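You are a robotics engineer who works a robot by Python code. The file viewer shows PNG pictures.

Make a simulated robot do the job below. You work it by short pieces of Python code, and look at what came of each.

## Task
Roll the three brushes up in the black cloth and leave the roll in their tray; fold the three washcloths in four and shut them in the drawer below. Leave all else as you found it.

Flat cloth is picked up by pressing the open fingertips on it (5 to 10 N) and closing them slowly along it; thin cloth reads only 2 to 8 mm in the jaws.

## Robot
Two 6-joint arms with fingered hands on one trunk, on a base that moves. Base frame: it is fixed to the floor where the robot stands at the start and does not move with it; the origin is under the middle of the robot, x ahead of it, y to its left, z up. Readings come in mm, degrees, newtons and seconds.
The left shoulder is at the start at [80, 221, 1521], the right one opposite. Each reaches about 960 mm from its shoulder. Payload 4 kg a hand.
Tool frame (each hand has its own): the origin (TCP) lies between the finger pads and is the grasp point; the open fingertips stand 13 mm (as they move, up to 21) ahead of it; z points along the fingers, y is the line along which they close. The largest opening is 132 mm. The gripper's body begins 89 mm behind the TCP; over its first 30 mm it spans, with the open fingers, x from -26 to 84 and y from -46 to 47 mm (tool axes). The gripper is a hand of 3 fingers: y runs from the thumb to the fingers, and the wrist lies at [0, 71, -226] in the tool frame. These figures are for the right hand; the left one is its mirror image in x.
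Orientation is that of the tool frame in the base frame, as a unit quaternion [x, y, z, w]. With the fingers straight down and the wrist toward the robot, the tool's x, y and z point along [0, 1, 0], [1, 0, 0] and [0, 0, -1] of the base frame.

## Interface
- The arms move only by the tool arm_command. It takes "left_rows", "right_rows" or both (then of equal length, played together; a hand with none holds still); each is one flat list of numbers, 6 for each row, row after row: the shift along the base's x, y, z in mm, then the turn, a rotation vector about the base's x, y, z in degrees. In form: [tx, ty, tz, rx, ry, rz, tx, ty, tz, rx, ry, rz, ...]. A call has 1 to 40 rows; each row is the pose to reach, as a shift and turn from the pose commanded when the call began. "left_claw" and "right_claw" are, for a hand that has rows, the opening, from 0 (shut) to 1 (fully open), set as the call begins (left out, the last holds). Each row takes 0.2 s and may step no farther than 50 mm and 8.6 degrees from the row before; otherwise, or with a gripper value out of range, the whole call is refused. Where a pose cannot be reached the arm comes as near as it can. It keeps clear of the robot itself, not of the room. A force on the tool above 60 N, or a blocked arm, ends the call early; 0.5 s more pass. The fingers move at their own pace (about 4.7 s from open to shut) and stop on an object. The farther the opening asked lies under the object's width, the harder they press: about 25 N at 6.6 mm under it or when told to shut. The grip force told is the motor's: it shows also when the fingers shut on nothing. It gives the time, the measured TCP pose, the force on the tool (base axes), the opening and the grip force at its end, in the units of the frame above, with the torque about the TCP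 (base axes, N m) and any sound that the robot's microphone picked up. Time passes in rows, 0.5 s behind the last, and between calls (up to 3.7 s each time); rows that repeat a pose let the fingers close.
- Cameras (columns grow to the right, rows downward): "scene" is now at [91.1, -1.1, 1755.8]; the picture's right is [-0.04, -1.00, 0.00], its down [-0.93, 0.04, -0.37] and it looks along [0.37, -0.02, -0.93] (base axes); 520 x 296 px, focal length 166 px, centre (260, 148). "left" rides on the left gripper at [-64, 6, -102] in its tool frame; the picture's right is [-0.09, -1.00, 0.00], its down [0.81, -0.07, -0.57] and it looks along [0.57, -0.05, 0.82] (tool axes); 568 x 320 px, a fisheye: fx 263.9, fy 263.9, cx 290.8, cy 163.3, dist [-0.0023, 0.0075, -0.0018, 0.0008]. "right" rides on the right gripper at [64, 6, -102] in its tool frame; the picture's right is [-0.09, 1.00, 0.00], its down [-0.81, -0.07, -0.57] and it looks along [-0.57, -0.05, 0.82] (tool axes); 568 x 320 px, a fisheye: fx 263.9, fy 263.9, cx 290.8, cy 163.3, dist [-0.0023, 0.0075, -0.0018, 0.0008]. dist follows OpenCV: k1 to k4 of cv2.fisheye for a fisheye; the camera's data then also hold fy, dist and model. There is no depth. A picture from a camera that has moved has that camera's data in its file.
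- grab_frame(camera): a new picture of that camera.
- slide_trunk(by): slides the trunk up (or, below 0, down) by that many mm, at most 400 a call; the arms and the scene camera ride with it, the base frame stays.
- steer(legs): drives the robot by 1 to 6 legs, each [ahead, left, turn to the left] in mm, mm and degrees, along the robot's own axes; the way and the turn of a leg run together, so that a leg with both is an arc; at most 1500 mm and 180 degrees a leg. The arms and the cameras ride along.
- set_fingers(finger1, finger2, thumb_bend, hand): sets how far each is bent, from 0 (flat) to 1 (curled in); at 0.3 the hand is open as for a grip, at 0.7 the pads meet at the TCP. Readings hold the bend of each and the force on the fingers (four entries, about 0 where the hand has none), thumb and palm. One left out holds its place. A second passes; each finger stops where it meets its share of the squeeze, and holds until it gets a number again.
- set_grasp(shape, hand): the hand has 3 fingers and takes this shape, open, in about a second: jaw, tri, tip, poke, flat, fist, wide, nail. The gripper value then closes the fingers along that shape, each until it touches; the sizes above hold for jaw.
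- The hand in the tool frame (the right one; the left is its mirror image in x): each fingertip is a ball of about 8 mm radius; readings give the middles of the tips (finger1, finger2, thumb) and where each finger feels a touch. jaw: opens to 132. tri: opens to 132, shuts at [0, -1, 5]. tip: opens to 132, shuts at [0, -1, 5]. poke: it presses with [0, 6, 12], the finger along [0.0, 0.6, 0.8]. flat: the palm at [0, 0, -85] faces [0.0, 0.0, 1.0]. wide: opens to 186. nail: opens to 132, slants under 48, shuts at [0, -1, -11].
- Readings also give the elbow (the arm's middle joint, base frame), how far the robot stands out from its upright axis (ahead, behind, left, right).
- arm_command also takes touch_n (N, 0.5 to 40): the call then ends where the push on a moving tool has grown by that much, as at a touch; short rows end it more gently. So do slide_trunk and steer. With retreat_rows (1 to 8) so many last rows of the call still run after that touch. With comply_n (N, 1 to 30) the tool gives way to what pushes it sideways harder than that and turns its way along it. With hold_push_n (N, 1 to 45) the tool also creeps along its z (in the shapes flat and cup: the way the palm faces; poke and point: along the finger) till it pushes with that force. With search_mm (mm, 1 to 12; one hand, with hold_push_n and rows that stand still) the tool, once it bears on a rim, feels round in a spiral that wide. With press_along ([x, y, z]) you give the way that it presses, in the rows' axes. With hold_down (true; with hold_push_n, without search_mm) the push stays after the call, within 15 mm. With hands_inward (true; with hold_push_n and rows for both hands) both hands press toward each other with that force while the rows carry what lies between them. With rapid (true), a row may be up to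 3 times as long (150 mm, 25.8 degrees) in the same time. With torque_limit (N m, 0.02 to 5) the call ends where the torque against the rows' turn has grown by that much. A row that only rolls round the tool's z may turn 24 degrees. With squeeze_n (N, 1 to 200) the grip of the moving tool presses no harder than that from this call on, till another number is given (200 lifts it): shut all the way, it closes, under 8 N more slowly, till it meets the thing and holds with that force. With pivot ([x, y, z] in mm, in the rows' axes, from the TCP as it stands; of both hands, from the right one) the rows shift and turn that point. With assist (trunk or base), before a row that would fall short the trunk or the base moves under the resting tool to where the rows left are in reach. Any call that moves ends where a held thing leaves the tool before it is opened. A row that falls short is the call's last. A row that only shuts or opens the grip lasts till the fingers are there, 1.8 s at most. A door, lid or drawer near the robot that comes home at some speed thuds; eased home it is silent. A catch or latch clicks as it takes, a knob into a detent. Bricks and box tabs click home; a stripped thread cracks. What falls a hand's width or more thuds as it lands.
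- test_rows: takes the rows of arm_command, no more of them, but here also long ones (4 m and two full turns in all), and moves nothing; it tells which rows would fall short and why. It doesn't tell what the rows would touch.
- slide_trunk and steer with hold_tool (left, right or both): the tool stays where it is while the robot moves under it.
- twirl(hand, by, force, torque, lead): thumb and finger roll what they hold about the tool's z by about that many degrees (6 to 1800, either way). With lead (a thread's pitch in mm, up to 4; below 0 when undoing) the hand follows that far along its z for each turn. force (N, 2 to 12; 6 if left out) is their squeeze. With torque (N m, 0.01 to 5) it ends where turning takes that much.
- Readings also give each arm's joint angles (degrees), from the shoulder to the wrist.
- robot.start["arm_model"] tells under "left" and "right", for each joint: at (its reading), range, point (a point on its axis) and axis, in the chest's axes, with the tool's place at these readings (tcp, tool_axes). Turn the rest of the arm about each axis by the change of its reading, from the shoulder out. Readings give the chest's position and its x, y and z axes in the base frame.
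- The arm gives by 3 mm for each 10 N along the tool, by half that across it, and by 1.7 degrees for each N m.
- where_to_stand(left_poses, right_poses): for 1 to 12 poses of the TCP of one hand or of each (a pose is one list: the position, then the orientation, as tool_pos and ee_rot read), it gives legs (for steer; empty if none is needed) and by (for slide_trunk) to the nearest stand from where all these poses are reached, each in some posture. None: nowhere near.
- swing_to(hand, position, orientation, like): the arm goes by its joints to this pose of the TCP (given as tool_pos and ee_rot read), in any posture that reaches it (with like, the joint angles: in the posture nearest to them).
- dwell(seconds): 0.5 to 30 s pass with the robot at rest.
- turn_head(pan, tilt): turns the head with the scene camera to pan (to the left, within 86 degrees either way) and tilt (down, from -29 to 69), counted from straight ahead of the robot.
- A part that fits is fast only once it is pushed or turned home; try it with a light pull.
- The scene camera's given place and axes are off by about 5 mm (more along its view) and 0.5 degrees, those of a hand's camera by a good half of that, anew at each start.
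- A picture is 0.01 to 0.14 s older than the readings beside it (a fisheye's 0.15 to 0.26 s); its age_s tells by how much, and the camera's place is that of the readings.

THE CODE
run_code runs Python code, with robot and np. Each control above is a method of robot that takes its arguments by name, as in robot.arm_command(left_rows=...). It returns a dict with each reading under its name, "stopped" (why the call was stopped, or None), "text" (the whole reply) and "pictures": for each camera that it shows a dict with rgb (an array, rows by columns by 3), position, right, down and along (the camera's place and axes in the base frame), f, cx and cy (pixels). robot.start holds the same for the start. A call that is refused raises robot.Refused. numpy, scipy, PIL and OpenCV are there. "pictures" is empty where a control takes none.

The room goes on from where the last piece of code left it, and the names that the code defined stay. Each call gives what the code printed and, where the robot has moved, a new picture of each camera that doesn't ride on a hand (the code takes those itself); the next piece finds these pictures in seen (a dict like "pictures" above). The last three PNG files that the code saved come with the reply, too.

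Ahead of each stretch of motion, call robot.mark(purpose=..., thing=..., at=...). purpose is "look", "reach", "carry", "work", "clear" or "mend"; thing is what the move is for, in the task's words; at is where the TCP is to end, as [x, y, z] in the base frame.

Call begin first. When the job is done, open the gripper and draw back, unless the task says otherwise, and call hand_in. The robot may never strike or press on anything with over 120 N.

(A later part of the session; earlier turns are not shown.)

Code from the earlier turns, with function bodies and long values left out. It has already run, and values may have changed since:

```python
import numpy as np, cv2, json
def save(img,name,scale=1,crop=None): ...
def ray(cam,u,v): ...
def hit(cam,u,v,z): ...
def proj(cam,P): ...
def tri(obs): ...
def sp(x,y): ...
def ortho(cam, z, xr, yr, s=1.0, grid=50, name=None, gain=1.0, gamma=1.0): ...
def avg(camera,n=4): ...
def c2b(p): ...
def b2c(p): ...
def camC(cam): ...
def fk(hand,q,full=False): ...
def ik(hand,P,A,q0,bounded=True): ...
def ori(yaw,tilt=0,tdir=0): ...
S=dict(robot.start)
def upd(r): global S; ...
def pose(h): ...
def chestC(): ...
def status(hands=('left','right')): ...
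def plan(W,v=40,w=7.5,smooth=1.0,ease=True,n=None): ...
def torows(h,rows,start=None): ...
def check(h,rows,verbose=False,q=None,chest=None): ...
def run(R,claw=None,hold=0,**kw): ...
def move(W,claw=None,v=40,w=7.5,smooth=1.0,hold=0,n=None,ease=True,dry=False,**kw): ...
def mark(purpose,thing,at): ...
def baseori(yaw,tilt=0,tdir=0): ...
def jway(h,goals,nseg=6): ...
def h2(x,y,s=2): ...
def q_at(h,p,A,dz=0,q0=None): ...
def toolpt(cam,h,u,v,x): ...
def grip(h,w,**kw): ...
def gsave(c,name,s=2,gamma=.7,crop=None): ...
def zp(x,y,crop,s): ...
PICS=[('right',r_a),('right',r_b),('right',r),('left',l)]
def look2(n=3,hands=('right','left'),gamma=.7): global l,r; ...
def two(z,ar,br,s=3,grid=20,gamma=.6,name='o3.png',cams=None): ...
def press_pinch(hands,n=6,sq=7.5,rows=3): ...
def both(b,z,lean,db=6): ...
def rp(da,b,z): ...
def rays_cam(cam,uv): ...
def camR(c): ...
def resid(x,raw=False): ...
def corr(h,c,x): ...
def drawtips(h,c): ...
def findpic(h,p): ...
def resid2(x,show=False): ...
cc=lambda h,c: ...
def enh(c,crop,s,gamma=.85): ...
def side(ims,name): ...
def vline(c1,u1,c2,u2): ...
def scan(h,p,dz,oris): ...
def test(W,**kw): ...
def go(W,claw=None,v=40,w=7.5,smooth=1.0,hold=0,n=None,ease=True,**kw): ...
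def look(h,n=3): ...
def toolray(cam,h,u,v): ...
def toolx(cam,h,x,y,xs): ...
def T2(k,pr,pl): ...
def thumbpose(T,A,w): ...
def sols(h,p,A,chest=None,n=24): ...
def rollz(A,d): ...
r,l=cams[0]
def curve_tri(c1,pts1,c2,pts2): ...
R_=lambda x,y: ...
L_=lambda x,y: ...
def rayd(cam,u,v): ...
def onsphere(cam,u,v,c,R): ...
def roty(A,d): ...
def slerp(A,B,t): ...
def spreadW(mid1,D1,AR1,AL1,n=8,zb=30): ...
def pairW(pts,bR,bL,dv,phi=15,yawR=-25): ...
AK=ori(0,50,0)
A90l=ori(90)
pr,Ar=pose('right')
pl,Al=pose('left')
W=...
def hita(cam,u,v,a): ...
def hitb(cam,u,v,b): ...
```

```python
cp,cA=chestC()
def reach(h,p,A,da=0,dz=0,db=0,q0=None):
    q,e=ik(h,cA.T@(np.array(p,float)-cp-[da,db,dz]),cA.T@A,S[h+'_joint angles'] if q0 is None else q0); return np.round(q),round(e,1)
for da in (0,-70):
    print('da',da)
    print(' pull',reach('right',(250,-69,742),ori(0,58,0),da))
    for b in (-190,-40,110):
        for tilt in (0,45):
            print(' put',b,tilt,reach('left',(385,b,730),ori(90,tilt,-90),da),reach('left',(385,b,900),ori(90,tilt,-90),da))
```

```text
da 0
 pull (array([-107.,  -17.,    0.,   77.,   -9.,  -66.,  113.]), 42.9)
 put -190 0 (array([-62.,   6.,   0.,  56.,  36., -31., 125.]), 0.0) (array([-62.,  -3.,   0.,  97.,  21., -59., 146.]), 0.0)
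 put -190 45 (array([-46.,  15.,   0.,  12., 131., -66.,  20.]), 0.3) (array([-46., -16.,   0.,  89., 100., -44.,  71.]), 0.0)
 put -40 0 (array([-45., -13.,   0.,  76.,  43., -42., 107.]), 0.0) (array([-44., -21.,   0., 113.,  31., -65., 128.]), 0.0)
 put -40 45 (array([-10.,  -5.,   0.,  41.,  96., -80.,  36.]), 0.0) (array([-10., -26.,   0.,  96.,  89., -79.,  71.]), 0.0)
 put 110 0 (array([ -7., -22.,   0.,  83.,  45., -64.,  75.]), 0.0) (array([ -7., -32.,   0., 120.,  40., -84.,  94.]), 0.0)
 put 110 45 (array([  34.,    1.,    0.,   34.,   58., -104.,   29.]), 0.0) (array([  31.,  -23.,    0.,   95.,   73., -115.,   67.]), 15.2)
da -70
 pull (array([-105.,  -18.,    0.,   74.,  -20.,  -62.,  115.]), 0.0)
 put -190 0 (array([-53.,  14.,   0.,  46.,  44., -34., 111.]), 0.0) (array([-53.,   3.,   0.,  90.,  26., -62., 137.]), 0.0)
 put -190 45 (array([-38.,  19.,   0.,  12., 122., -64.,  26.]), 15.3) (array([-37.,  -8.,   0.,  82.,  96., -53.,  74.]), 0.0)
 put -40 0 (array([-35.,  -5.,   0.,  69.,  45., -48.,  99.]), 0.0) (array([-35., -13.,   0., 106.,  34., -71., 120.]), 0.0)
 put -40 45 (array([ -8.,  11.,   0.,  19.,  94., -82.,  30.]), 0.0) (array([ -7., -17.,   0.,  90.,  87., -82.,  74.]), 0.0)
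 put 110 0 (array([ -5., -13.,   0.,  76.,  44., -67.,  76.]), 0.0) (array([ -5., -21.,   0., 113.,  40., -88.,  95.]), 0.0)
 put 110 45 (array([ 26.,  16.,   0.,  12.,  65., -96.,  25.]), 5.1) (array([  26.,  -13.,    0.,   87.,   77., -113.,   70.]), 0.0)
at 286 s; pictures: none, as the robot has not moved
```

```python
mark('reach','drawer',[495,-69,742])
upd(robot.steer(legs=[[-65,0,0]],hold_tool='both'))
status()
AK=ori(0,61,0)
W={'right':[(np.array([462,-69,772.]),AK),(np.array([487,-69,750.]),AK)]}
go(W,claw={'right':42},v=22)
status(['right']); look2(n=2,hands=('right',))
```

```text
left p [669.   47.7 949.7] y [-0.0, 1.0, 0.0] z [-0.0, 0.0, -1.0] F [ 0.1  0.5 -0.7] w 80.3 gf 0.1 ff [0.0, 0.1, 0.0, 0.1, 0.0, 0.0] q [-9.2, 23.3, 0.0, 71.5, 39.4, -87.6, 100.2]
right p [431.3 -68.7 814.8] y [0.64, 0.0, 0.77] z [0.77, -0.0, -0.64] F [ 0.1  0.1 -1.4] w 49.9 gf 0.1 ff [0.0, 0.0, 0.0, 0.0, 0.1, 0.1] q [-48.0, -19.1, 0.0, 92.3, -8.5, -66.5, 50.9]
t 288.0 stopped None chest [  69.5  -19.1 1515.4]
NOTE: ["right joints allow a turn about the tool's z of: [40.0, -100.0]"]
right p [487.1 -69.1 749.8] y [0.49, -0.0, 0.87] z [0.87, -0.0, -0.49] F [ 0.3  0.2 -1.6] w 41.2 gf 0.0 ff [0.0, 0.0, 0.1, 0.1, 0.0, 0.0] q [-44.2, -9.2, 0.0, 66.3, -21.4, -43.7, 58.2]
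t 289.5 stopped None chest [  70.2  -18.9 1515.4]
at 290 s; pictures: scene, r.png
```

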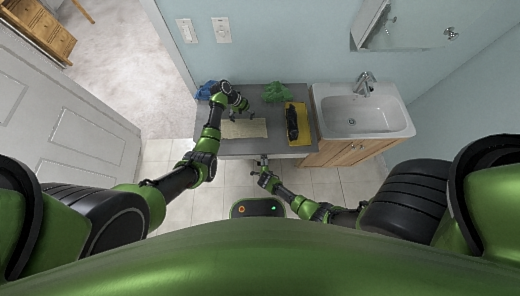

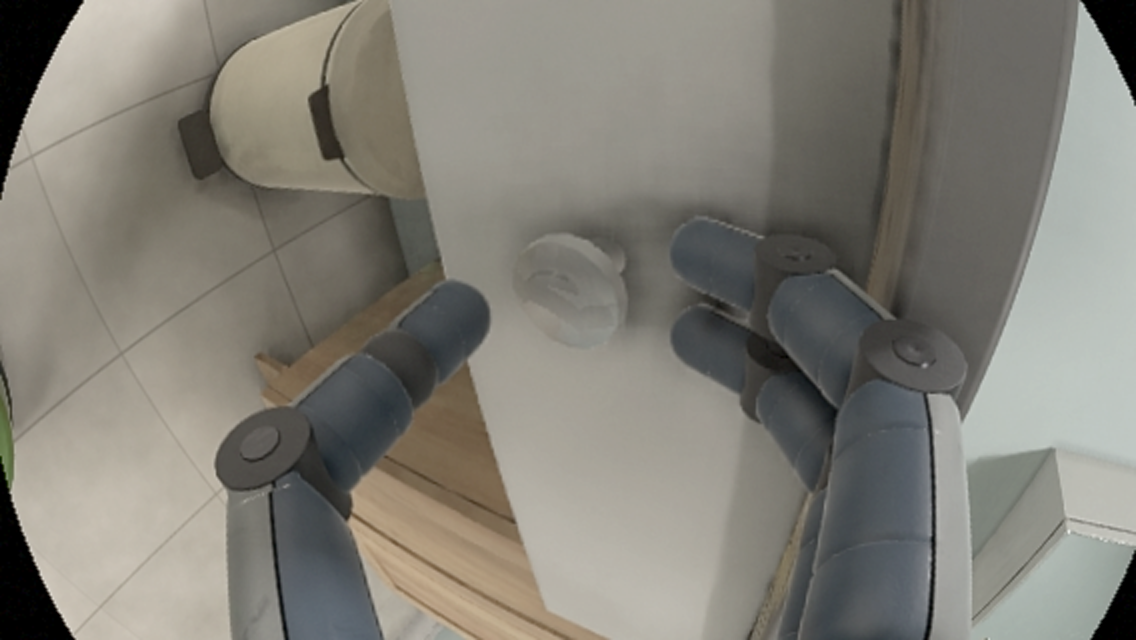

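```python
for i,pc in enumerate(PICS[-3:]): print(type(pc),(pc.keys() if isinstance(pc,dict) else len(pc)))
r_prev=PICS[-2]['right'] if isinstance(PICS[-2],dict) else None
print(r_prev['position'] if r_prev else None, r['position'])
side([enh(r,(245,100,330,185),10,0.9)],'z.png')
if r_prev: print(tri([(r_prev,*h2(539,184)),(r,*h2(567,295))]))
```

```text
<class 'tuple'> 2
<class 'tuple'> 2
<class 'tuple'> 2
None [403.7  -3.1 804.3]
at 290 s; pictures: z.png
```

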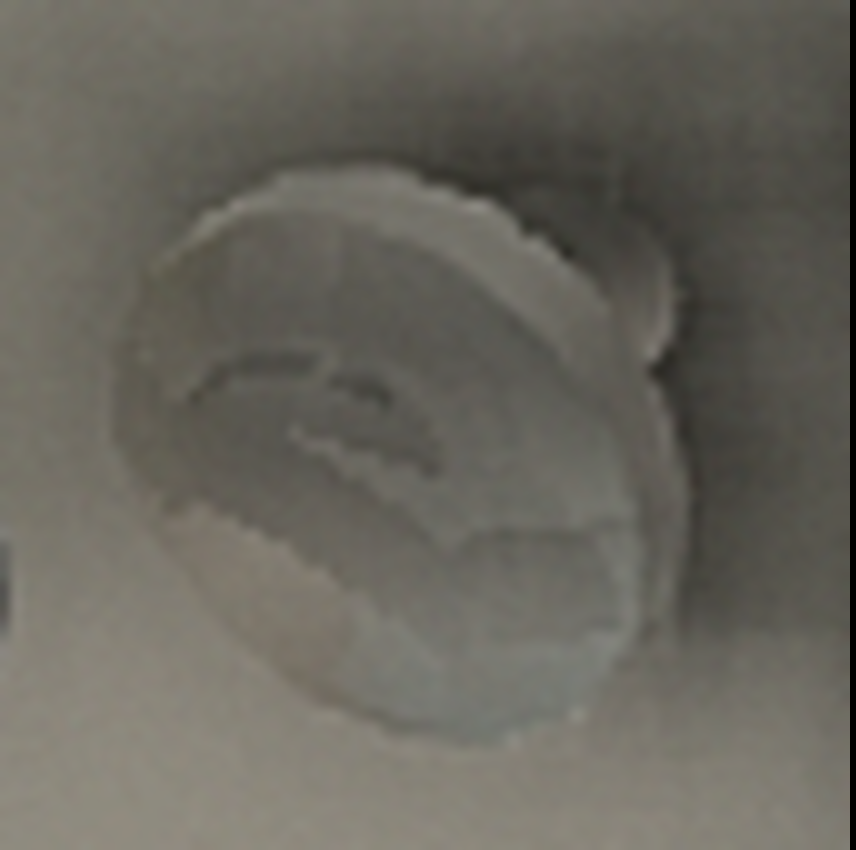

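```python
rp_=[c for h,c in PICS if h=='right'][-2]; print(rp_['position'])
print(tri([(rp_,*zp(420,445,(235,55),12)),(r,*zp(378,475,(245,100),10))]))
print('stem',tri([(rp_,*zp(645,365,(235,55),12)),(r,*zp(590,275,(245,100),10))]))
```

```text
[357.9  -3.5 884.6]
(array([493., -69., 743.]), [0.3, 0.3])
stem (array([516.8, -70.6, 742. ]), [0.8, 0.8])
at 290 s; pictures: none, as the robot has not moved
```

```python
p,A=pose('right'); p2=np.array([494,-69,742.])
run({'right':[(p+(p2-p)*t,AK) for t in (.2,.45,.7,.9,1,1,1)]},claw={'right':0},squeeze_n=22)
status(['right']); print(S['right_fingertips'],S.get('right_touch'))
look2(n=1,hands=('right',))
```

```text
NOTE: ['left_mean force: [-0.1, 0.68, -0.79]', 'right_mean force: [-2.13, -0.49, 1.08]', 'right_touch: [[8.1, 11.5, 4.8], [-8.4, 14.2, 5.2], [-0.6, -11.9, 5.1]]', "right joints allow a turn about the tool's z of: [40.0, -90.0]"]
right p [493.4 -68.6 742.4] y [0.49, -0.0, 0.87] z [0.87, -0.0, -0.49] F [-1.9  0.2  0.4] w 19.4 gf 22.3 ff [10.6, 11.2, 0.0, 0.1, 19.0, 0.0] q [-43.2, -7.5, 0.0, 63.1, -21.5, -42.1, 57.7]
t 291.1 stopped None chest [  69.8  -18.7 1515.4]
[[11.5, 15.3, 5.4], [-11.6, 18.1, 5.7], [0.4, -16.9, 3.0]] [[8.1, 11.5, 4.8], [-8.4, 14.2, 5.2], [-0.6, -11.9, 5.1]]
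at 291 s; pictures: scene, r.png
```

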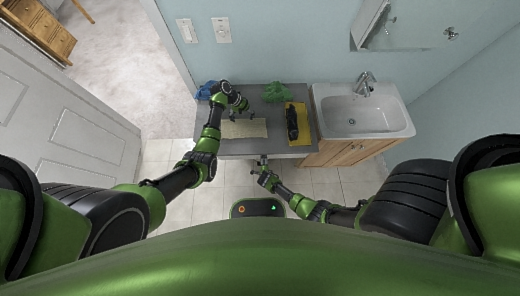

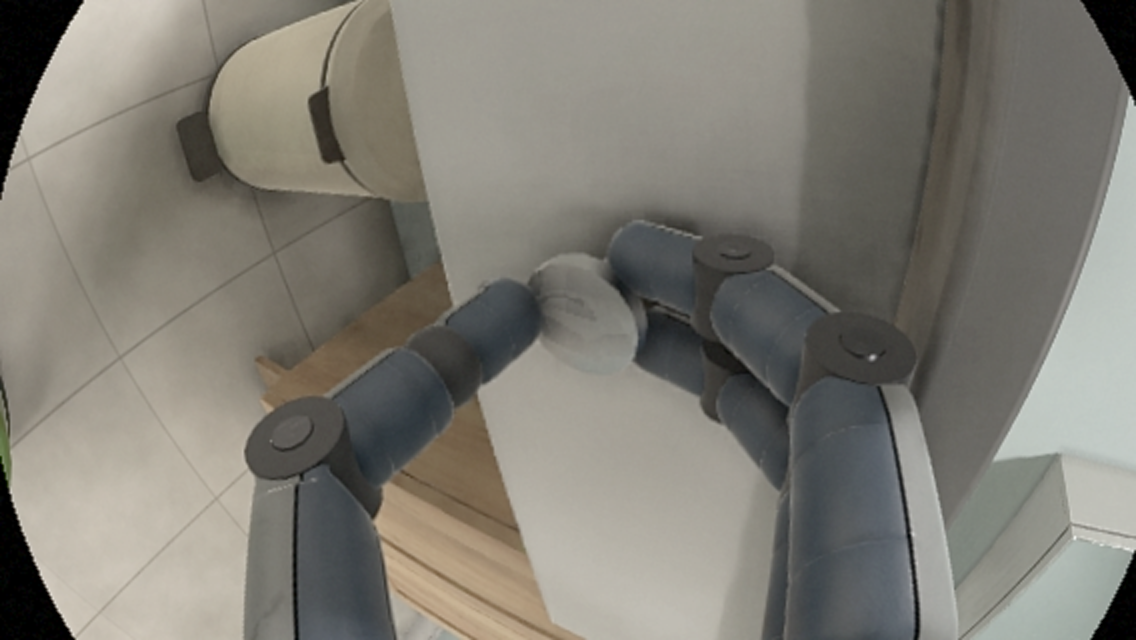

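```python
p,A=pose('right')
rows=[(p+np.array([-d,0,0]),A) for d in (3,8,15,25,40,58,78,98,118,138,158,178,196,212,224,232,236)]
print(test({'right':[rows[-1]]})[1])
mark('work','drawer',list(rows[-1][0]))
run({'right':rows},comply_n=8)
status(['right']); print(S['text'][-600:])
look2(n=2)
sc=look('scene'); side([enh(sc,(190,115,340,205),8,0.7)],'z.png')
```

```text
['every row is in reach']
STOPPED: stopped in row 6 (right hand): the held thing left the tool; the commanded pose is now the measured one
NOTE: ["right joints allow a turn about the tool's z of: [40.0, -90.0]", 'stopped in row 6 (right hand): the held thing left the tool; the commanded pose is now the measured one']
right p [469.  -68.6 743.6] y [0.49, 0.0, 0.87] z [0.87, 0.0, -0.49] F [-0.2  0.1 -1.6] w 6.1 gf 21.9 ff [0.1, 0.0, 0.1, 0.0, 0.0, 0.1] q [-47.4, -10.2, 0.0, 66.0, -22.6, -43.5, 62.3]
t 292.8 stopped stopped in row 6 (right hand): the held thing left the tool; the commanded pose is now the measured one chest [  70.6  -18.7 1515.3]
, 2.6, 2.0], [-12.0, 3.7, 2.2], [0.4, 0.7, -2.8]]
right_joint angles: [-47.4, -10.2, 0.0, 66.0, -22.6, -43.5, 62.3]
right_elbow: [204.0, -207.0, 1140.0]
right joints allow a turn about the tool's z of: [40.0, -90.0]
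trunk travel left (down, up): [-768.0, 72.0]
robot x, y, heading: [67.9, 2.9, 18.4]
stands out: [690.0, 290.0, 300.0, 330.0]
chest position: [72.9, 4.7, 1515.3]
chest axes: [[0.9478, 0.3187, -0.0024], [-0.3187, 0.9479, -0.0001], [0.0023, 0.0009, 1.0]]
head pan, tilt: [-2.3, 68.0]
stopped in row 6 (right hand): the held thing left the tool; the commanded pose is now the measured one
at 293 s; pictures: scene, r.png, l.png, z.png
```

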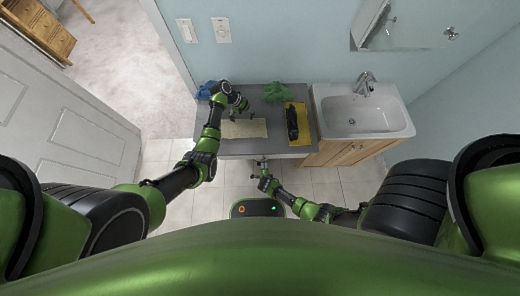

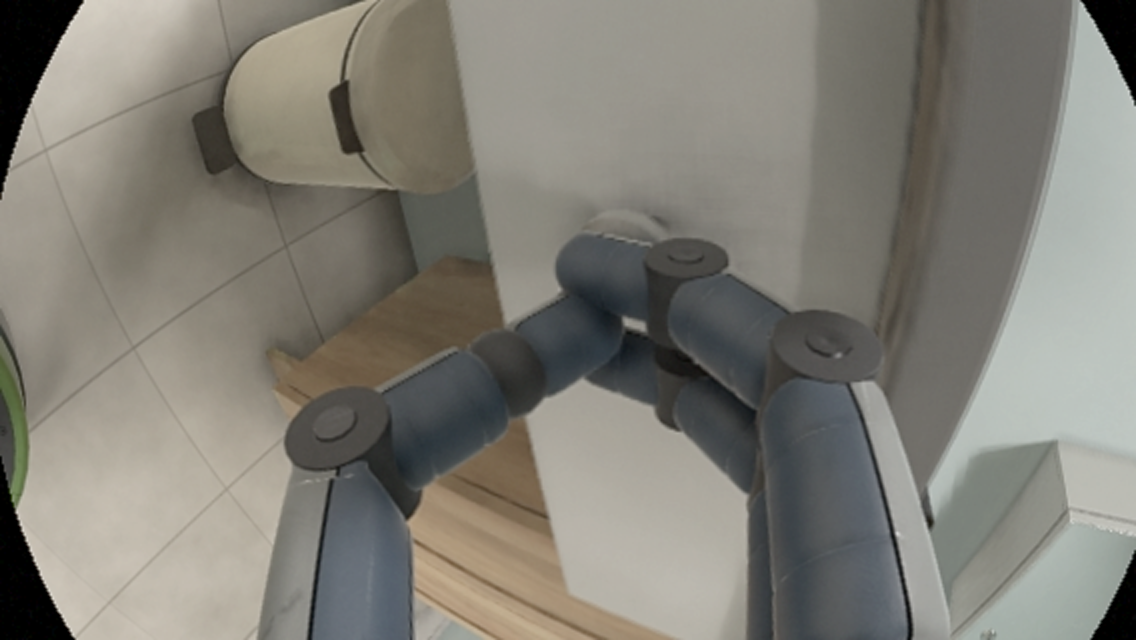

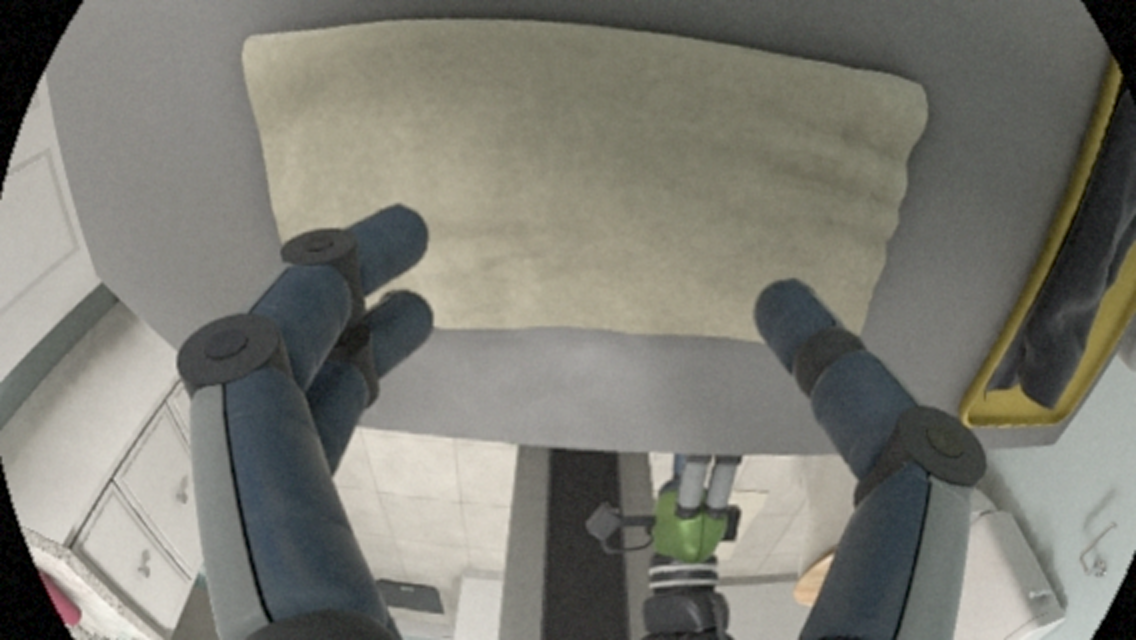

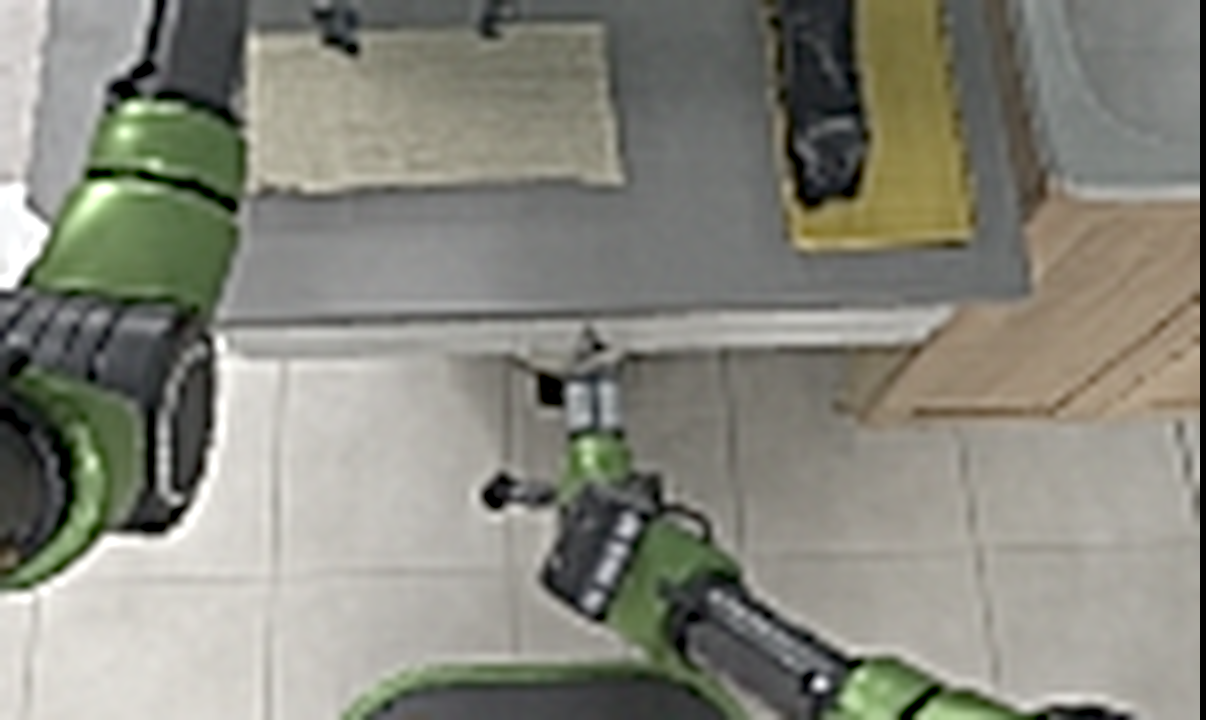

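```python
cp,cA=chestC()
for dz in (0,-60,-120):
  for tilt in (90,80):
    print(dz,tilt,[reach('right',(a,-69,743),ori(0,tilt,0),0,dz) for a in (503,420,340,300,265)])
```

```text
0 90 [(array([ -52.,   11.,    0.,   12., -105.,  -37.,  149.]), 8.7), (array([-75.,   8.,   0.,  12., -87., -47., 153.]), 1.7), (array([-101.,    8.,    0.,   12.,  -64.,  -56.,  156.]), 1.3), (array([-107.,   10.,    0.,   10.,  -57.,  -58.,  156.]), 17.8), (array([-107.,    5.,    0.,   26.,  -47.,  -63.,  145.]), 46.9)]
0 80 [(array([-50.,  -0.,   0.,  40., -71., -31., 111.]), 0.0), (array([-70.,  -7.,   0.,  47., -62., -43., 118.]), 0.0), (array([-96.,  -8.,   0.,  48., -50., -57., 131.]), 0.0), (array([-107.,   -8.,    0.,   48.,  -43.,  -62.,  135.]), 4.2), (array([-107.,   -8.,    0.,   52.,  -37.,  -65.,  131.]), 31.9)]
-60 90 [(array([-53.,  -7.,   0.,  53., -77., -39., 114.]), 0.0), (array([-75., -12.,   0.,  57., -67., -54., 121.]), 0.0), (array([-101.,  -12.,    0.,   58.,  -53.,  -70.,  132.]), 0.0), (array([-107.,  -11.,    0.,   58.,  -47.,  -74.,  133.]), 17.9), (array([-107.,  -10.,    0.,   60.,  -42.,  -77.,  131.]), 46.9)]
-60 80 [(array([-50., -11.,   0.,  66., -52., -39.,  87.]), 0.0), (array([-70., -17.,   0.,  70., -51., -51., 103.]), 0.0), (array([-96., -18.,   0.,  71., -44., -66., 119.]), 0.0), (array([-107.,  -17.,    0.,   71.,  -39.,  -73.,  126.]), 4.2), (array([-107.,  -16.,    0.,   73.,  -34.,  -75.,  123.]), 32.0)]
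-120 90 [(array([-53., -15.,   0.,  74., -63., -43.,  95.]), 0.0), (array([-75., -20.,   0.,  77., -60., -59., 108.]), 0.0), (array([-101.,  -20.,    0.,   77.,  -50.,  -77.,  122.]), 0.0), (array([-107.,  -19.,    0.,   78.,  -45.,  -83.,  124.]), 17.9), (array([-107.,  -17.,    0.,   79.,  -41.,  -86.,  123.]), 46.9)]
-120 80 [(array([-50., -17.,   0.,  83., -43., -46.,  75.]), 0.0), (array([-70., -23.,   0.,  87., -46., -58.,  93.]), 0.0), (array([-96., -24.,   0.,  88., -42., -74., 112.]), 0.0), (array([-107.,  -23.,    0.,   87.,  -38.,  -81.,  119.]), 4.3), (array([-107.,  -21.,    0.,   89.,  -33.,  -84.,  118.]), 32.0)]
at 293 s; pictures: none, as the robot has not moved
```

```python
mark('mend','drawer',[502,-69,743])
upd(robot.slide_trunk(by=-70,hold_tool='both'))
AK=ori(0,86,0); p,A=pose('right')
go({'right':[(np.array([466,-69,743.]),slerp(A,AK,.5)),(np.array([472,-69,743.]),AK),(np.array([480,-69,743.]),AK)]},claw={'right':40},v=10,w=4.5,hold=1)
status(['right'])
go({'right':[(np.array([501.5,-69,743.]),AK)]},v=8,touch_n=5)
status(['right']); print(S['right_fingertips'])
look2(n=1,hands=('right',))
```

```text
NOTE: ["right joints allow a turn about the tool's z of: [30.0, -70.0]"]
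right p [480.5 -68.6 742.1] y [0.06, -0.0, 1.0] z [1.0, -0.0, -0.06] F [ 0.1 -0.3 -1.8] w 39.7 gf 0.0 ff [0.0, 0.1, 0.0, 0.0, 0.1, 0.0] q [-57.1, -11.5, 0.0, 62.4, -64.6, -42.4, 104.3]
t 296.4 stopped None chest [  69.9  -19.  1447.7]
NOTE: ['right_touch: [[12.3, 26.7, 15.5], [-11.5, 26.6, 14.3], -]', "right joints allow a turn about the tool's z of: [20.0, -70.0]"]
right p [501.2 -69.4 743.3] y [0.06, 0.0, 1.0] z [1.0, -0.0, -0.06] F [-0.9 -0.9 -1.5] w 40.0 gf 0.1 ff [0.4, 0.6, 0.1, 0.0, 0.1, 0.1] q [-52.3, -10.0, 0.0, 61.5, -65.2, -39.3, 101.2]
t 298.1 stopped None chest [  69.7  -19.  1447.7]
[[12.1, 27.6, 5.6], [-12.5, 27.5, 5.4], [-0.3, -28.9, 3.7]]
at 298 s; pictures: scene, r.png
```

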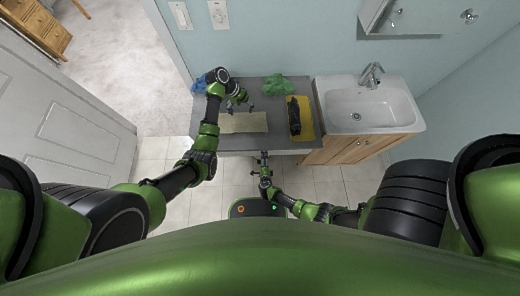

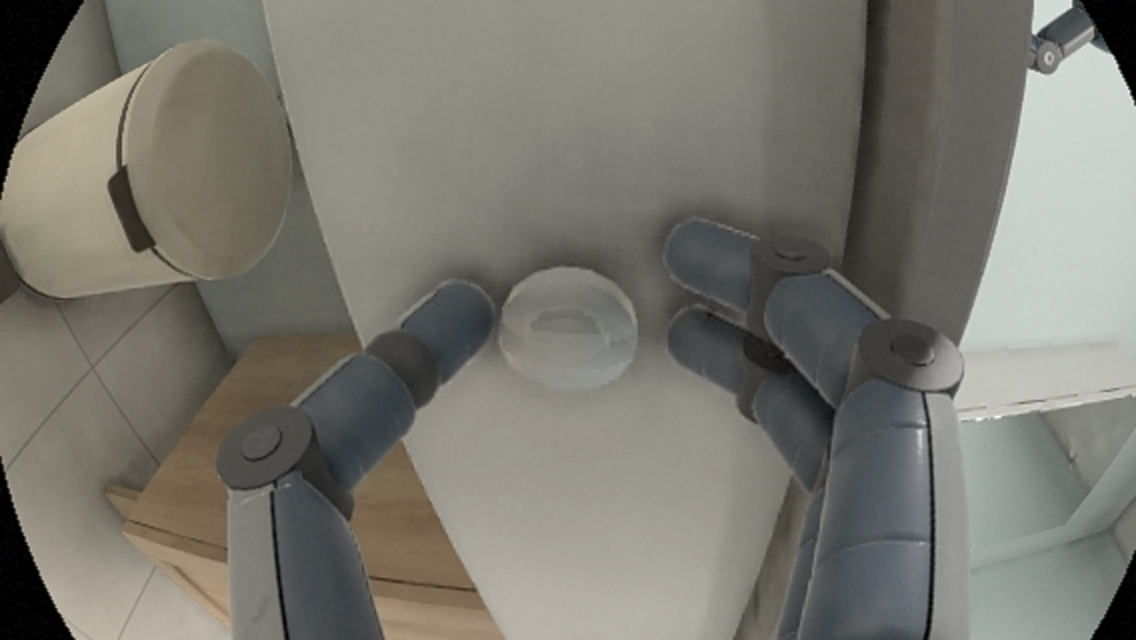

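```python
grip('right',0,squeeze_n=200)
grip('right',0)
status(['right']); print(S['right_fingertips'],S.get('right_touch'))
p,A=pose('right')
mark('work','drawer',[270,-69,743])
run({'right':[(p+np.array([-d,0,0]),A) for d in (2,4,6,8,10,12)]})
status(['right']); print(S['right_fingertips'])
look2(n=1,hands=('right',))
```

```text
NOTE: ['left_mean force: [0.14, 0.22, -0.56]', 'right_mean force: [1.12, -0.24, -1.5]', 'right_touch: [[8.0, 4.0, 2.4], [-8.8, 8.7, 5.2], [-0.3, -17.0, -1.5]]', "right joints allow a turn about the tool's z of: [20.0, -70.0]"]
NOTE: ['left_mean force: [0.09, 0.14, -0.64]', 'right_mean force: [4.31, 1.51, -1.35]', 'right_touch: [[7.9, 3.9, 1.8], [-9.5, 7.7, 5.1], [-1.1, -17.1, -0.5]]', "right joints allow a turn about the tool's z of: [20.0, -70.0]"]
right p [503.4 -68.8 743.5] y [0.06, 0.0, 1.0] z [1.0, -0.01, -0.06] F [ 4.7 -0.1 -1.3] w 17.4 gf 24.8 ff [9.0, 15.0, 0.0, 0.1, 20.8, 0.0] q [-52.1, -9.8, 0.0, 61.1, -65.7, -39.2, 101.6]
t 300.6 stopped None chest [  70.8  -18.8 1447.7]
[[12.0, 7.4, 3.6], [-12.8, 10.7, 3.9], [0.6, -20.7, 2.6]] [[7.9, 3.9, 1.8], [-9.5, 7.7, 5.1], [-1.1, -17.1, -0.5]]
NOTE: ['right_touch: [[7.7, 3.9, 1.5], [-7.6, 6.8, 3.0], [-0.7, -17.6, -1.2]]', "right joints allow a turn about the tool's z of: [30.0, -70.0]"]
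right p [496.1 -68.6 743.5] y [0.06, -0.0, 1.0] z [1.0, -0.01, -0.06] F [15.8 -1.7 -1.8] w 17.4 gf 24.7 ff [9.9, 11.5, 0.1, 0.0, 21.8, 0.1] q [-54.0, -10.4, 0.0, 61.7, -65.7, -40.4, 103.0]
t 302.3 stopped None chest [  72.4  -19.2 1447.7]
[[12.0, 7.4, 3.6], [-12.1, 12.0, 5.2], [0.6, -20.7, 2.6]]
at 302 s; pictures: scene, r.png
```

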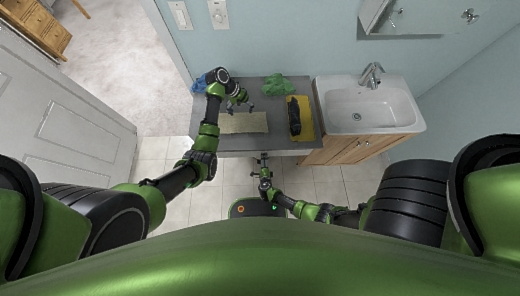

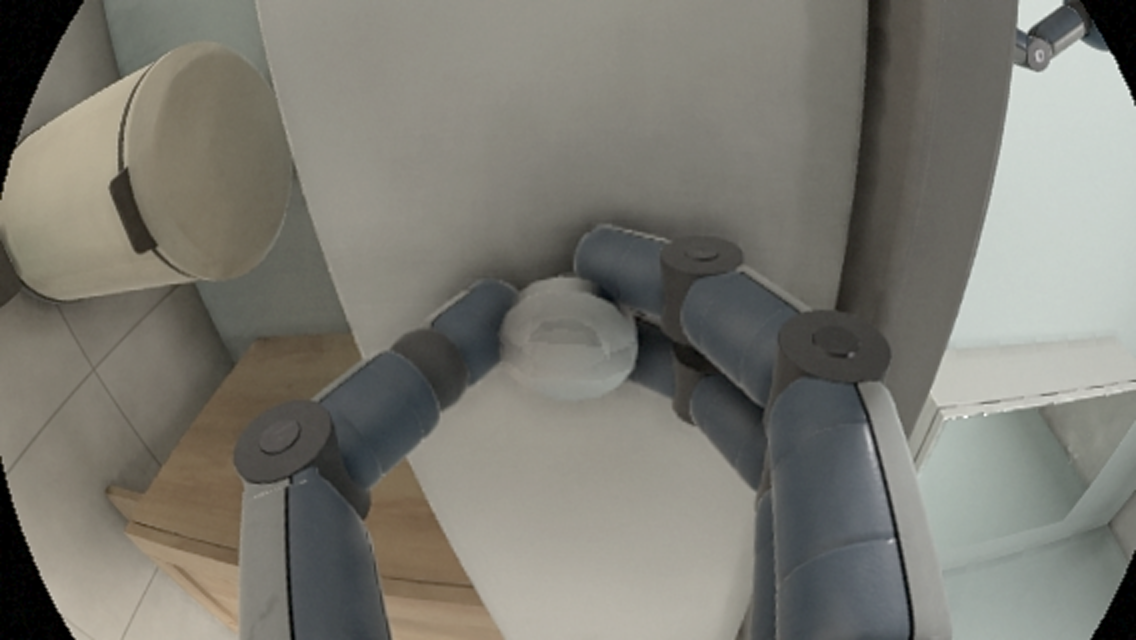

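```python
p,A=pose('right')
A=AK
ds=[8,14,22,32,44,57,70,83,96,109,122,134,146,156,164,170,173]
rows=[(np.array([p[0]-d,-68.8,743.3]),A) for d in ds]
print(test({'right':[rows[-1]]})[1])
run({'right':rows})
status(['right']); print(S['right_fingertips'])
look2(n=2)
sc=look('scene'); side([enh(sc,(180,115,345,215),8,0.7)],'z.png')
```

```text
['every row is in reach']
NOTE: ['right_touch: [[7.1, 4.1, 1.8], [-9.6, 7.9, 5.5], [-1.4, -17.7, -0.5]]', "right joints allow a turn about the tool's z of: [0.0, -80.0]"]
right p [318.6 -68.4 743.7] y [0.07, 0.0, 1.0] z [1.0, 0.0, -0.07] F [ 4.7  2.1 -1.8] w 17.7 gf 24.9 ff [9.9, 18.6, 0.0, 0.0, 22.4, 0.1] q [-106.5, -15.3, 0.0, 66.0, -46.0, -73.8, 129.1]
t 306.3 stopped None chest [  70.3  -18.6 1447.7]
[[12.0, 7.4, 3.6], [-12.2, 10.3, 4.7], [0.6, -20.7, 2.6]]
at 306 s; pictures: scene, r.png, l.png, z.png
```

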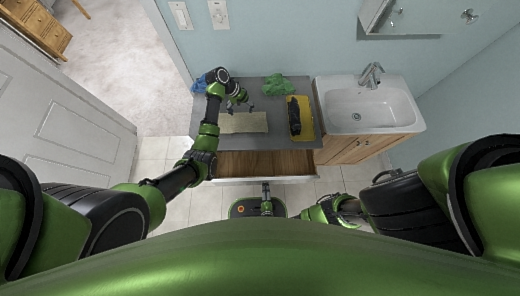

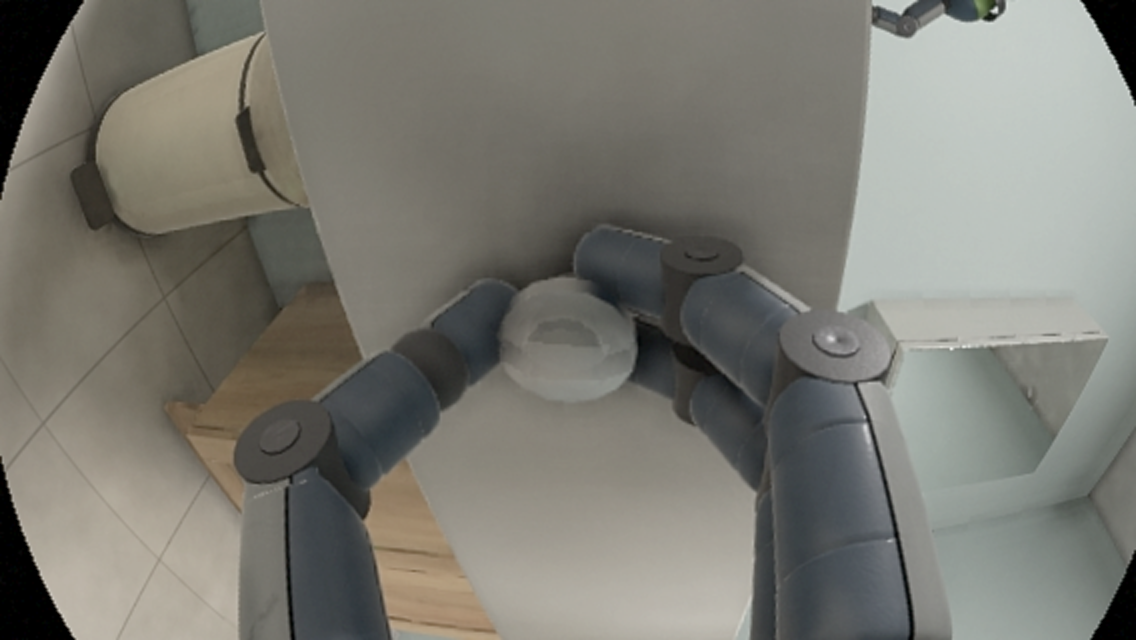

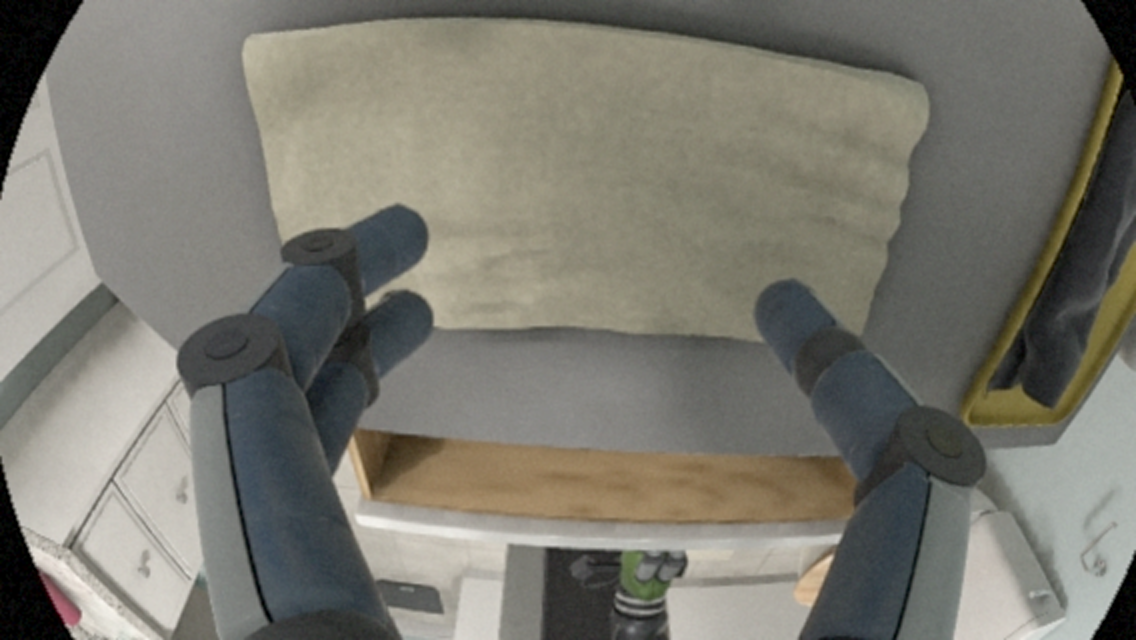

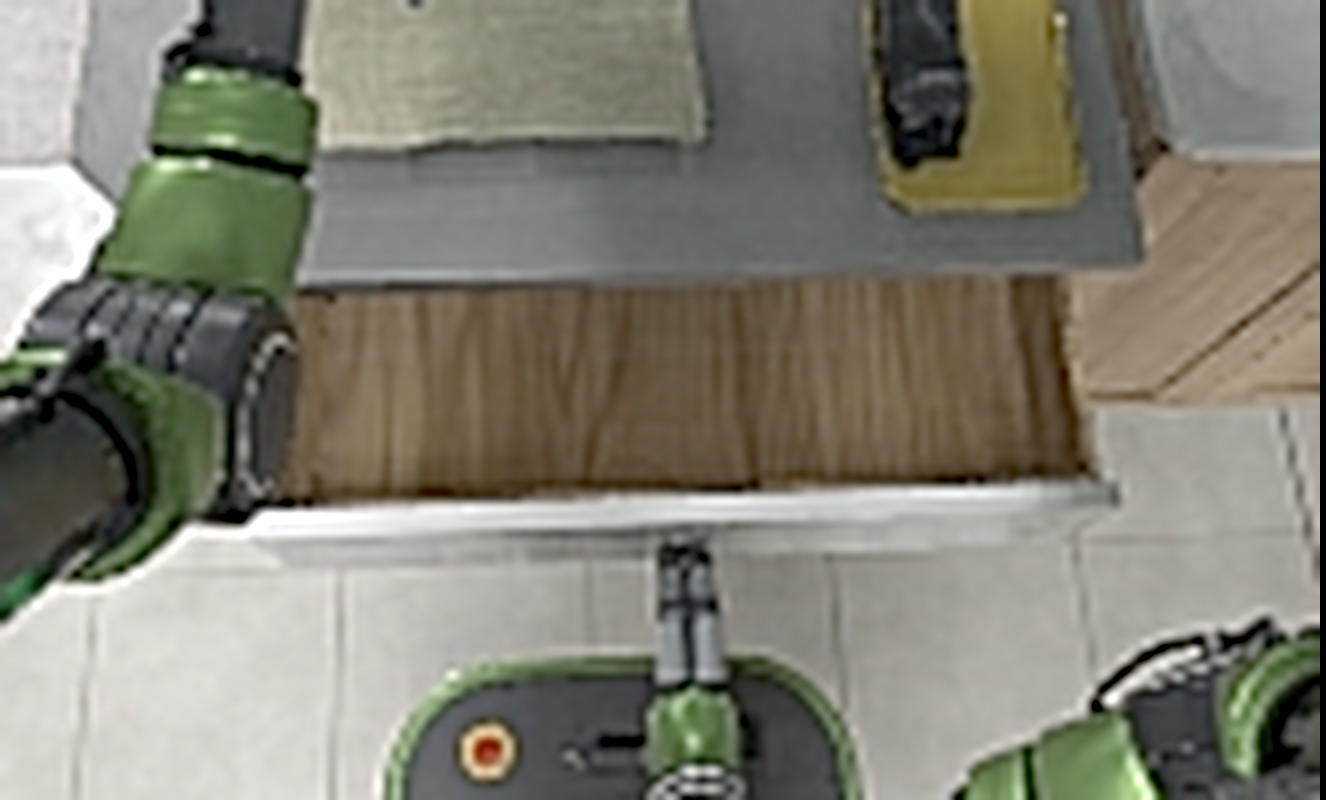

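```python
mark('work','drawer',[248,-69,743])
upd(robot.steer(legs=[[-70,0,0]],hold_tool='left',touch_n=25))
status(); print(S['right_fingertips'])
look2(n=2,hands=('left',))
sc=look('scene'); side([enh(sc,(180,105,345,215),8,0.7)],'z.png')
```

```text
left p [670.1  47.7 949. ] y [-0.0, 1.0, 0.0] z [-0.0, 0.0, -1.0] F [-0.6  0.  -0.2] w 80.3 gf 0.1 ff [0.0, 0.1, 0.0, 0.0, 0.0, 0.1] q [-8.2, 36.1, 0.0, 61.7, 39.5, -90.7, 101.4]
right p [248.9 -68.2 743.7] y [0.07, 0.0, 1.0] z [1.0, 0.0, -0.07] F [ 4.8  2.3 -1.8] w 17.7 gf 24.8 ff [10.0, 18.9, 0.0, 0.0, 22.7, 0.0] q [-106.6, -15.3, 0.0, 66.0, -45.9, -73.9, 129.2]
t 308.5 stopped None chest [   1.5  -18.6 1447.7]
[[12.0, 7.4, 3.6], [-12.2, 10.3, 4.7], [0.6, -20.7, 2.6]]
at 309 s; pictures: scene, l.png, z.png
```

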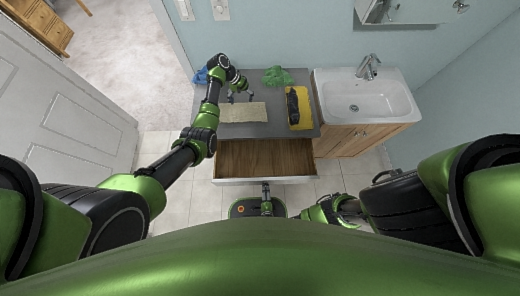

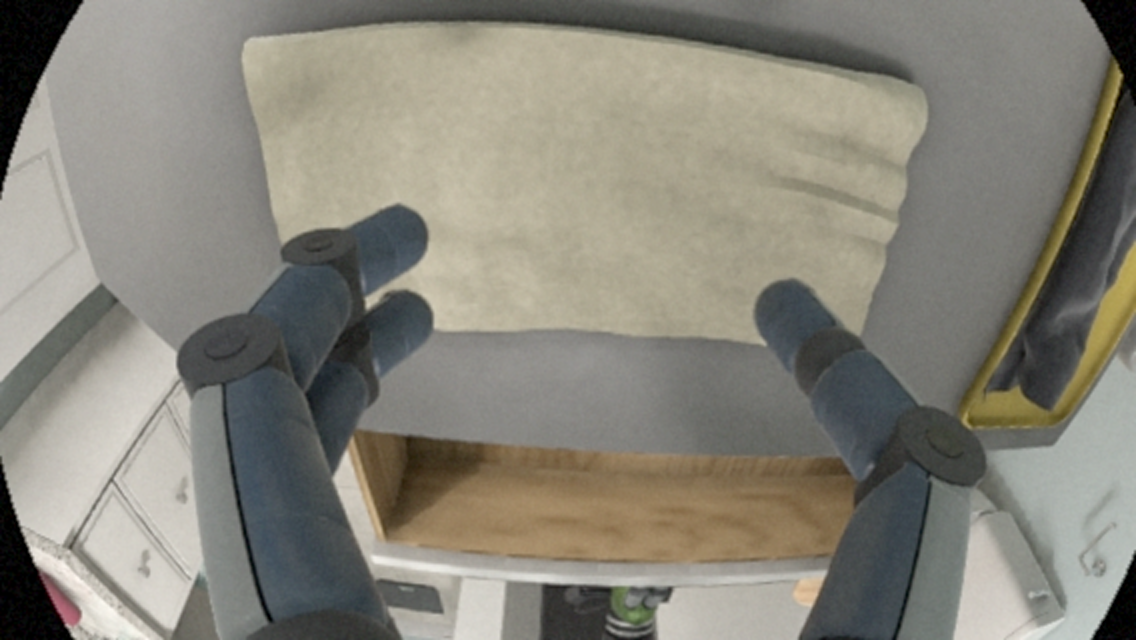

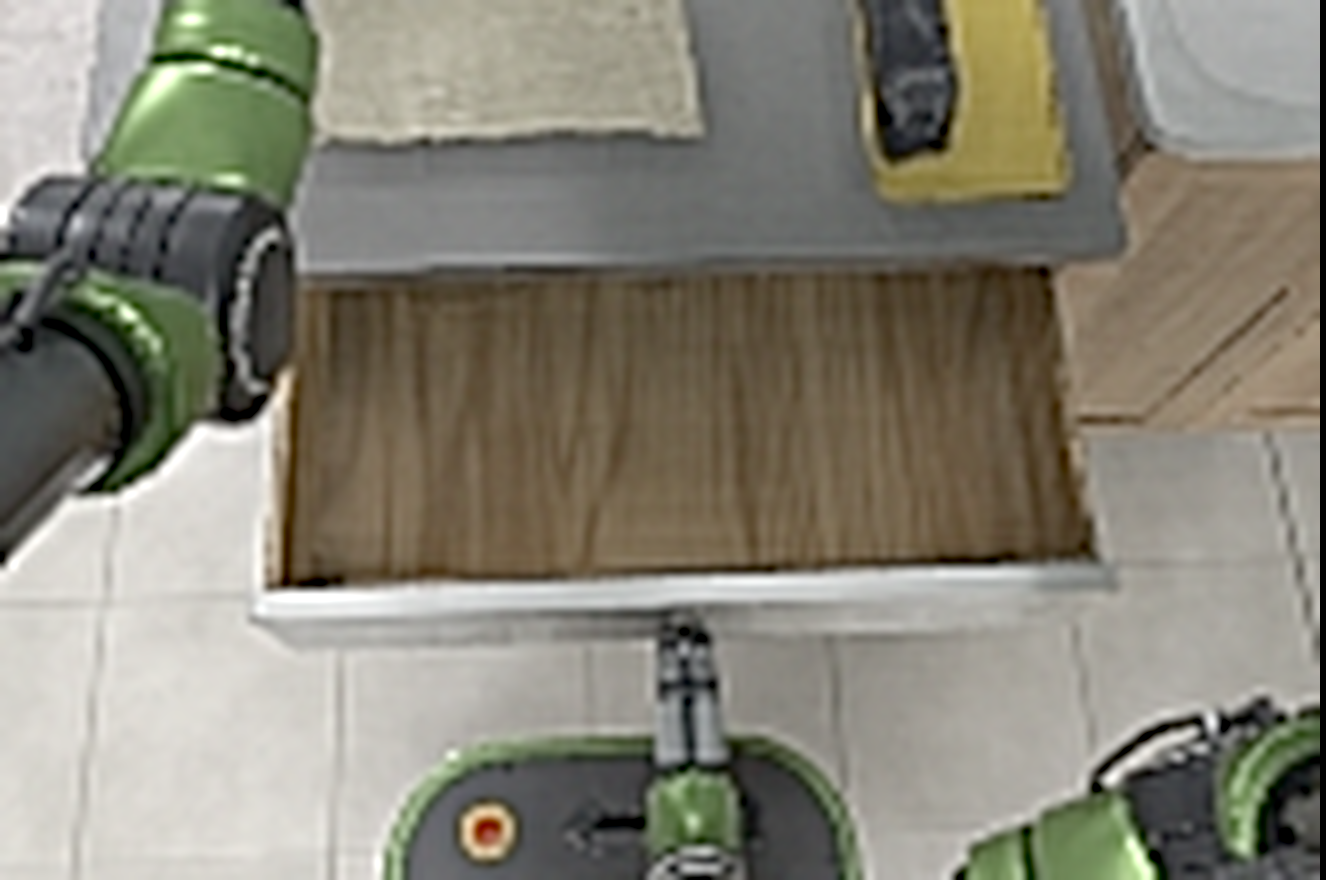

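```python
for a in (281,293): print(a,'floor',hita(l,*h2(640,474),a),'corner',hita(l,*h2(408,466),a),'top',hita(l,*h2(640,560),a),hita(l,*h2(388,540),a))
print('panel',hit(l,*h2(640,563),810),hit(l,*h2(640,574),810),hit(l,*h2(375,548),810))
for z in (790,): print('side',hit(l,*h2(357,435),z),hit(l,*h2(350,437),z),hit(sc,*zp(1085,490,(180,105),8),z),hit(sc,*zp(282,490,(180,105),8),z))
A90r=ori(-90)
W={'right':[(np.array([228,-69,746.]),ori(0,73,0)),(np.array([205,-69,760.]),ori(0,60,0)),(np.array([215,-80,850.]),ori(-10,45,0)),(np.array([330,-160,940.]),ori(-50,25,0)),(np.array([470,-240,980.]),A90r)]}
print(test(W,v=40,w=8.3)[1],check('right',plan(W,v=40,w=8.3)['right'],False))
```

```text
281 floor [281.  -52.4 681.3] corner [281.  203.9 695.5] top [281.  -44.  792.3] [281.  203.5 792.6]
293 floor [293.  -49.5 691. ] corner [293.  200.1 704.9] top [293.  -41.3 799.2] [293.  199.6 799.4]
panel [306.2 -38.1 810. ] [284.1 -42.2 810. ] [292.  210.5 810. ]
side [432.4 203.  790. ] [428.9 209.8 790. ] [ 332.7 -355.1  790. ] [352.9 202.8 790. ]
['right hand would fall short: row 15, 16, 17, 18 (row 15: joint 5 at its end (1 is at the shoulder); short by 9.0 mm and 2.0 degrees; the last pose is in reach with the trunk moved by 50.0 mm; with assist the robot looks for a place from which the rows are in reach)'] (8.7, array([  10.1,    4.9,    0. ,  112.8,   44.8, -115. ,  101.6]))
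at 309 s; pictures: scene
```

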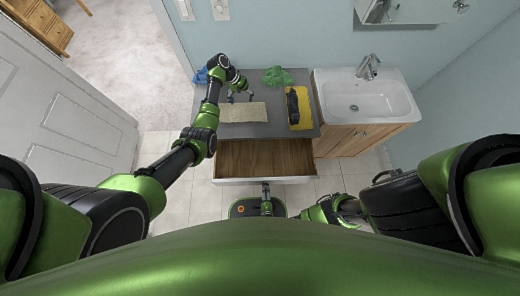

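```python
mark('clear','drawer',[480,-240,960])
grip('right',44)
pl,Al=pose('left'); PL=np.array([656,45.5,872.]); APn=ori(91)
W={'right':[(np.array([228,-69,746.]),ori(0,73,0)),(np.array([205,-69,760.]),ori(0,60,0)),(np.array([215,-80,850.]),ori(-10,48,0)),(np.array([330,-160,930.]),ori(-50,32,0)),(np.array([480,-240,960.]),ori(-90,22,0))]}
W['left']=[(pl+(PL-pl)*t,APn) for t in (.05,.1,.3,.65,1)]
print(test(W,v=40,w=8.3)[1])
go(W,claw={'left':72},v=40,w=8.3)
status(); look2(n=2)
```

```text
NOTE: ['left_mean force: [-0.57, -0.52, -0.39]', 'right_mean force: [-1.05, -1.17, -2.06]', 'right_touch: [[9.7, 39.8, 14.2], [-12.6, 38.3, 13.8], -]', "right joints allow a turn about the tool's z of: [0.0, -80.0]"]
['every row is in reach']
NOTE: ["left joints allow a turn about the tool's z of: [40.0, -60.0]", "right joints allow a turn about the tool's z of: [80.0, -20.0]"]
left p [656.2  45.3 872. ] y [-0.02, 1.0, 0.0] z [-0.0, 0.0, -1.0] F [0.5 0.3 0. ] w 71.0 gf 0.0 ff [0.0, 0.1, 0.0, 0.1, 0.1, 0.0] q [-8.6, 34.4, 0.0, 51.8, 39.9, -80.9, 95.0]
right p [ 481.5 -240.7  959.7] y [-0.0, -1.0, -0.0] z [0.37, 0.0, -0.93] F [-0.2  0.4 -1.2] w 45.5 gf 0.1 ff [0.0, 0.1, 0.0, 0.0, 0.0, 0.0] q [12.8, -6.4, 0.0, 119.5, 44.3, -98.9, 82.3]
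t 314.9 stopped None chest [   1.1  -19.4 1447.7]
at 315 s; pictures: scene, r.png, l.png
```

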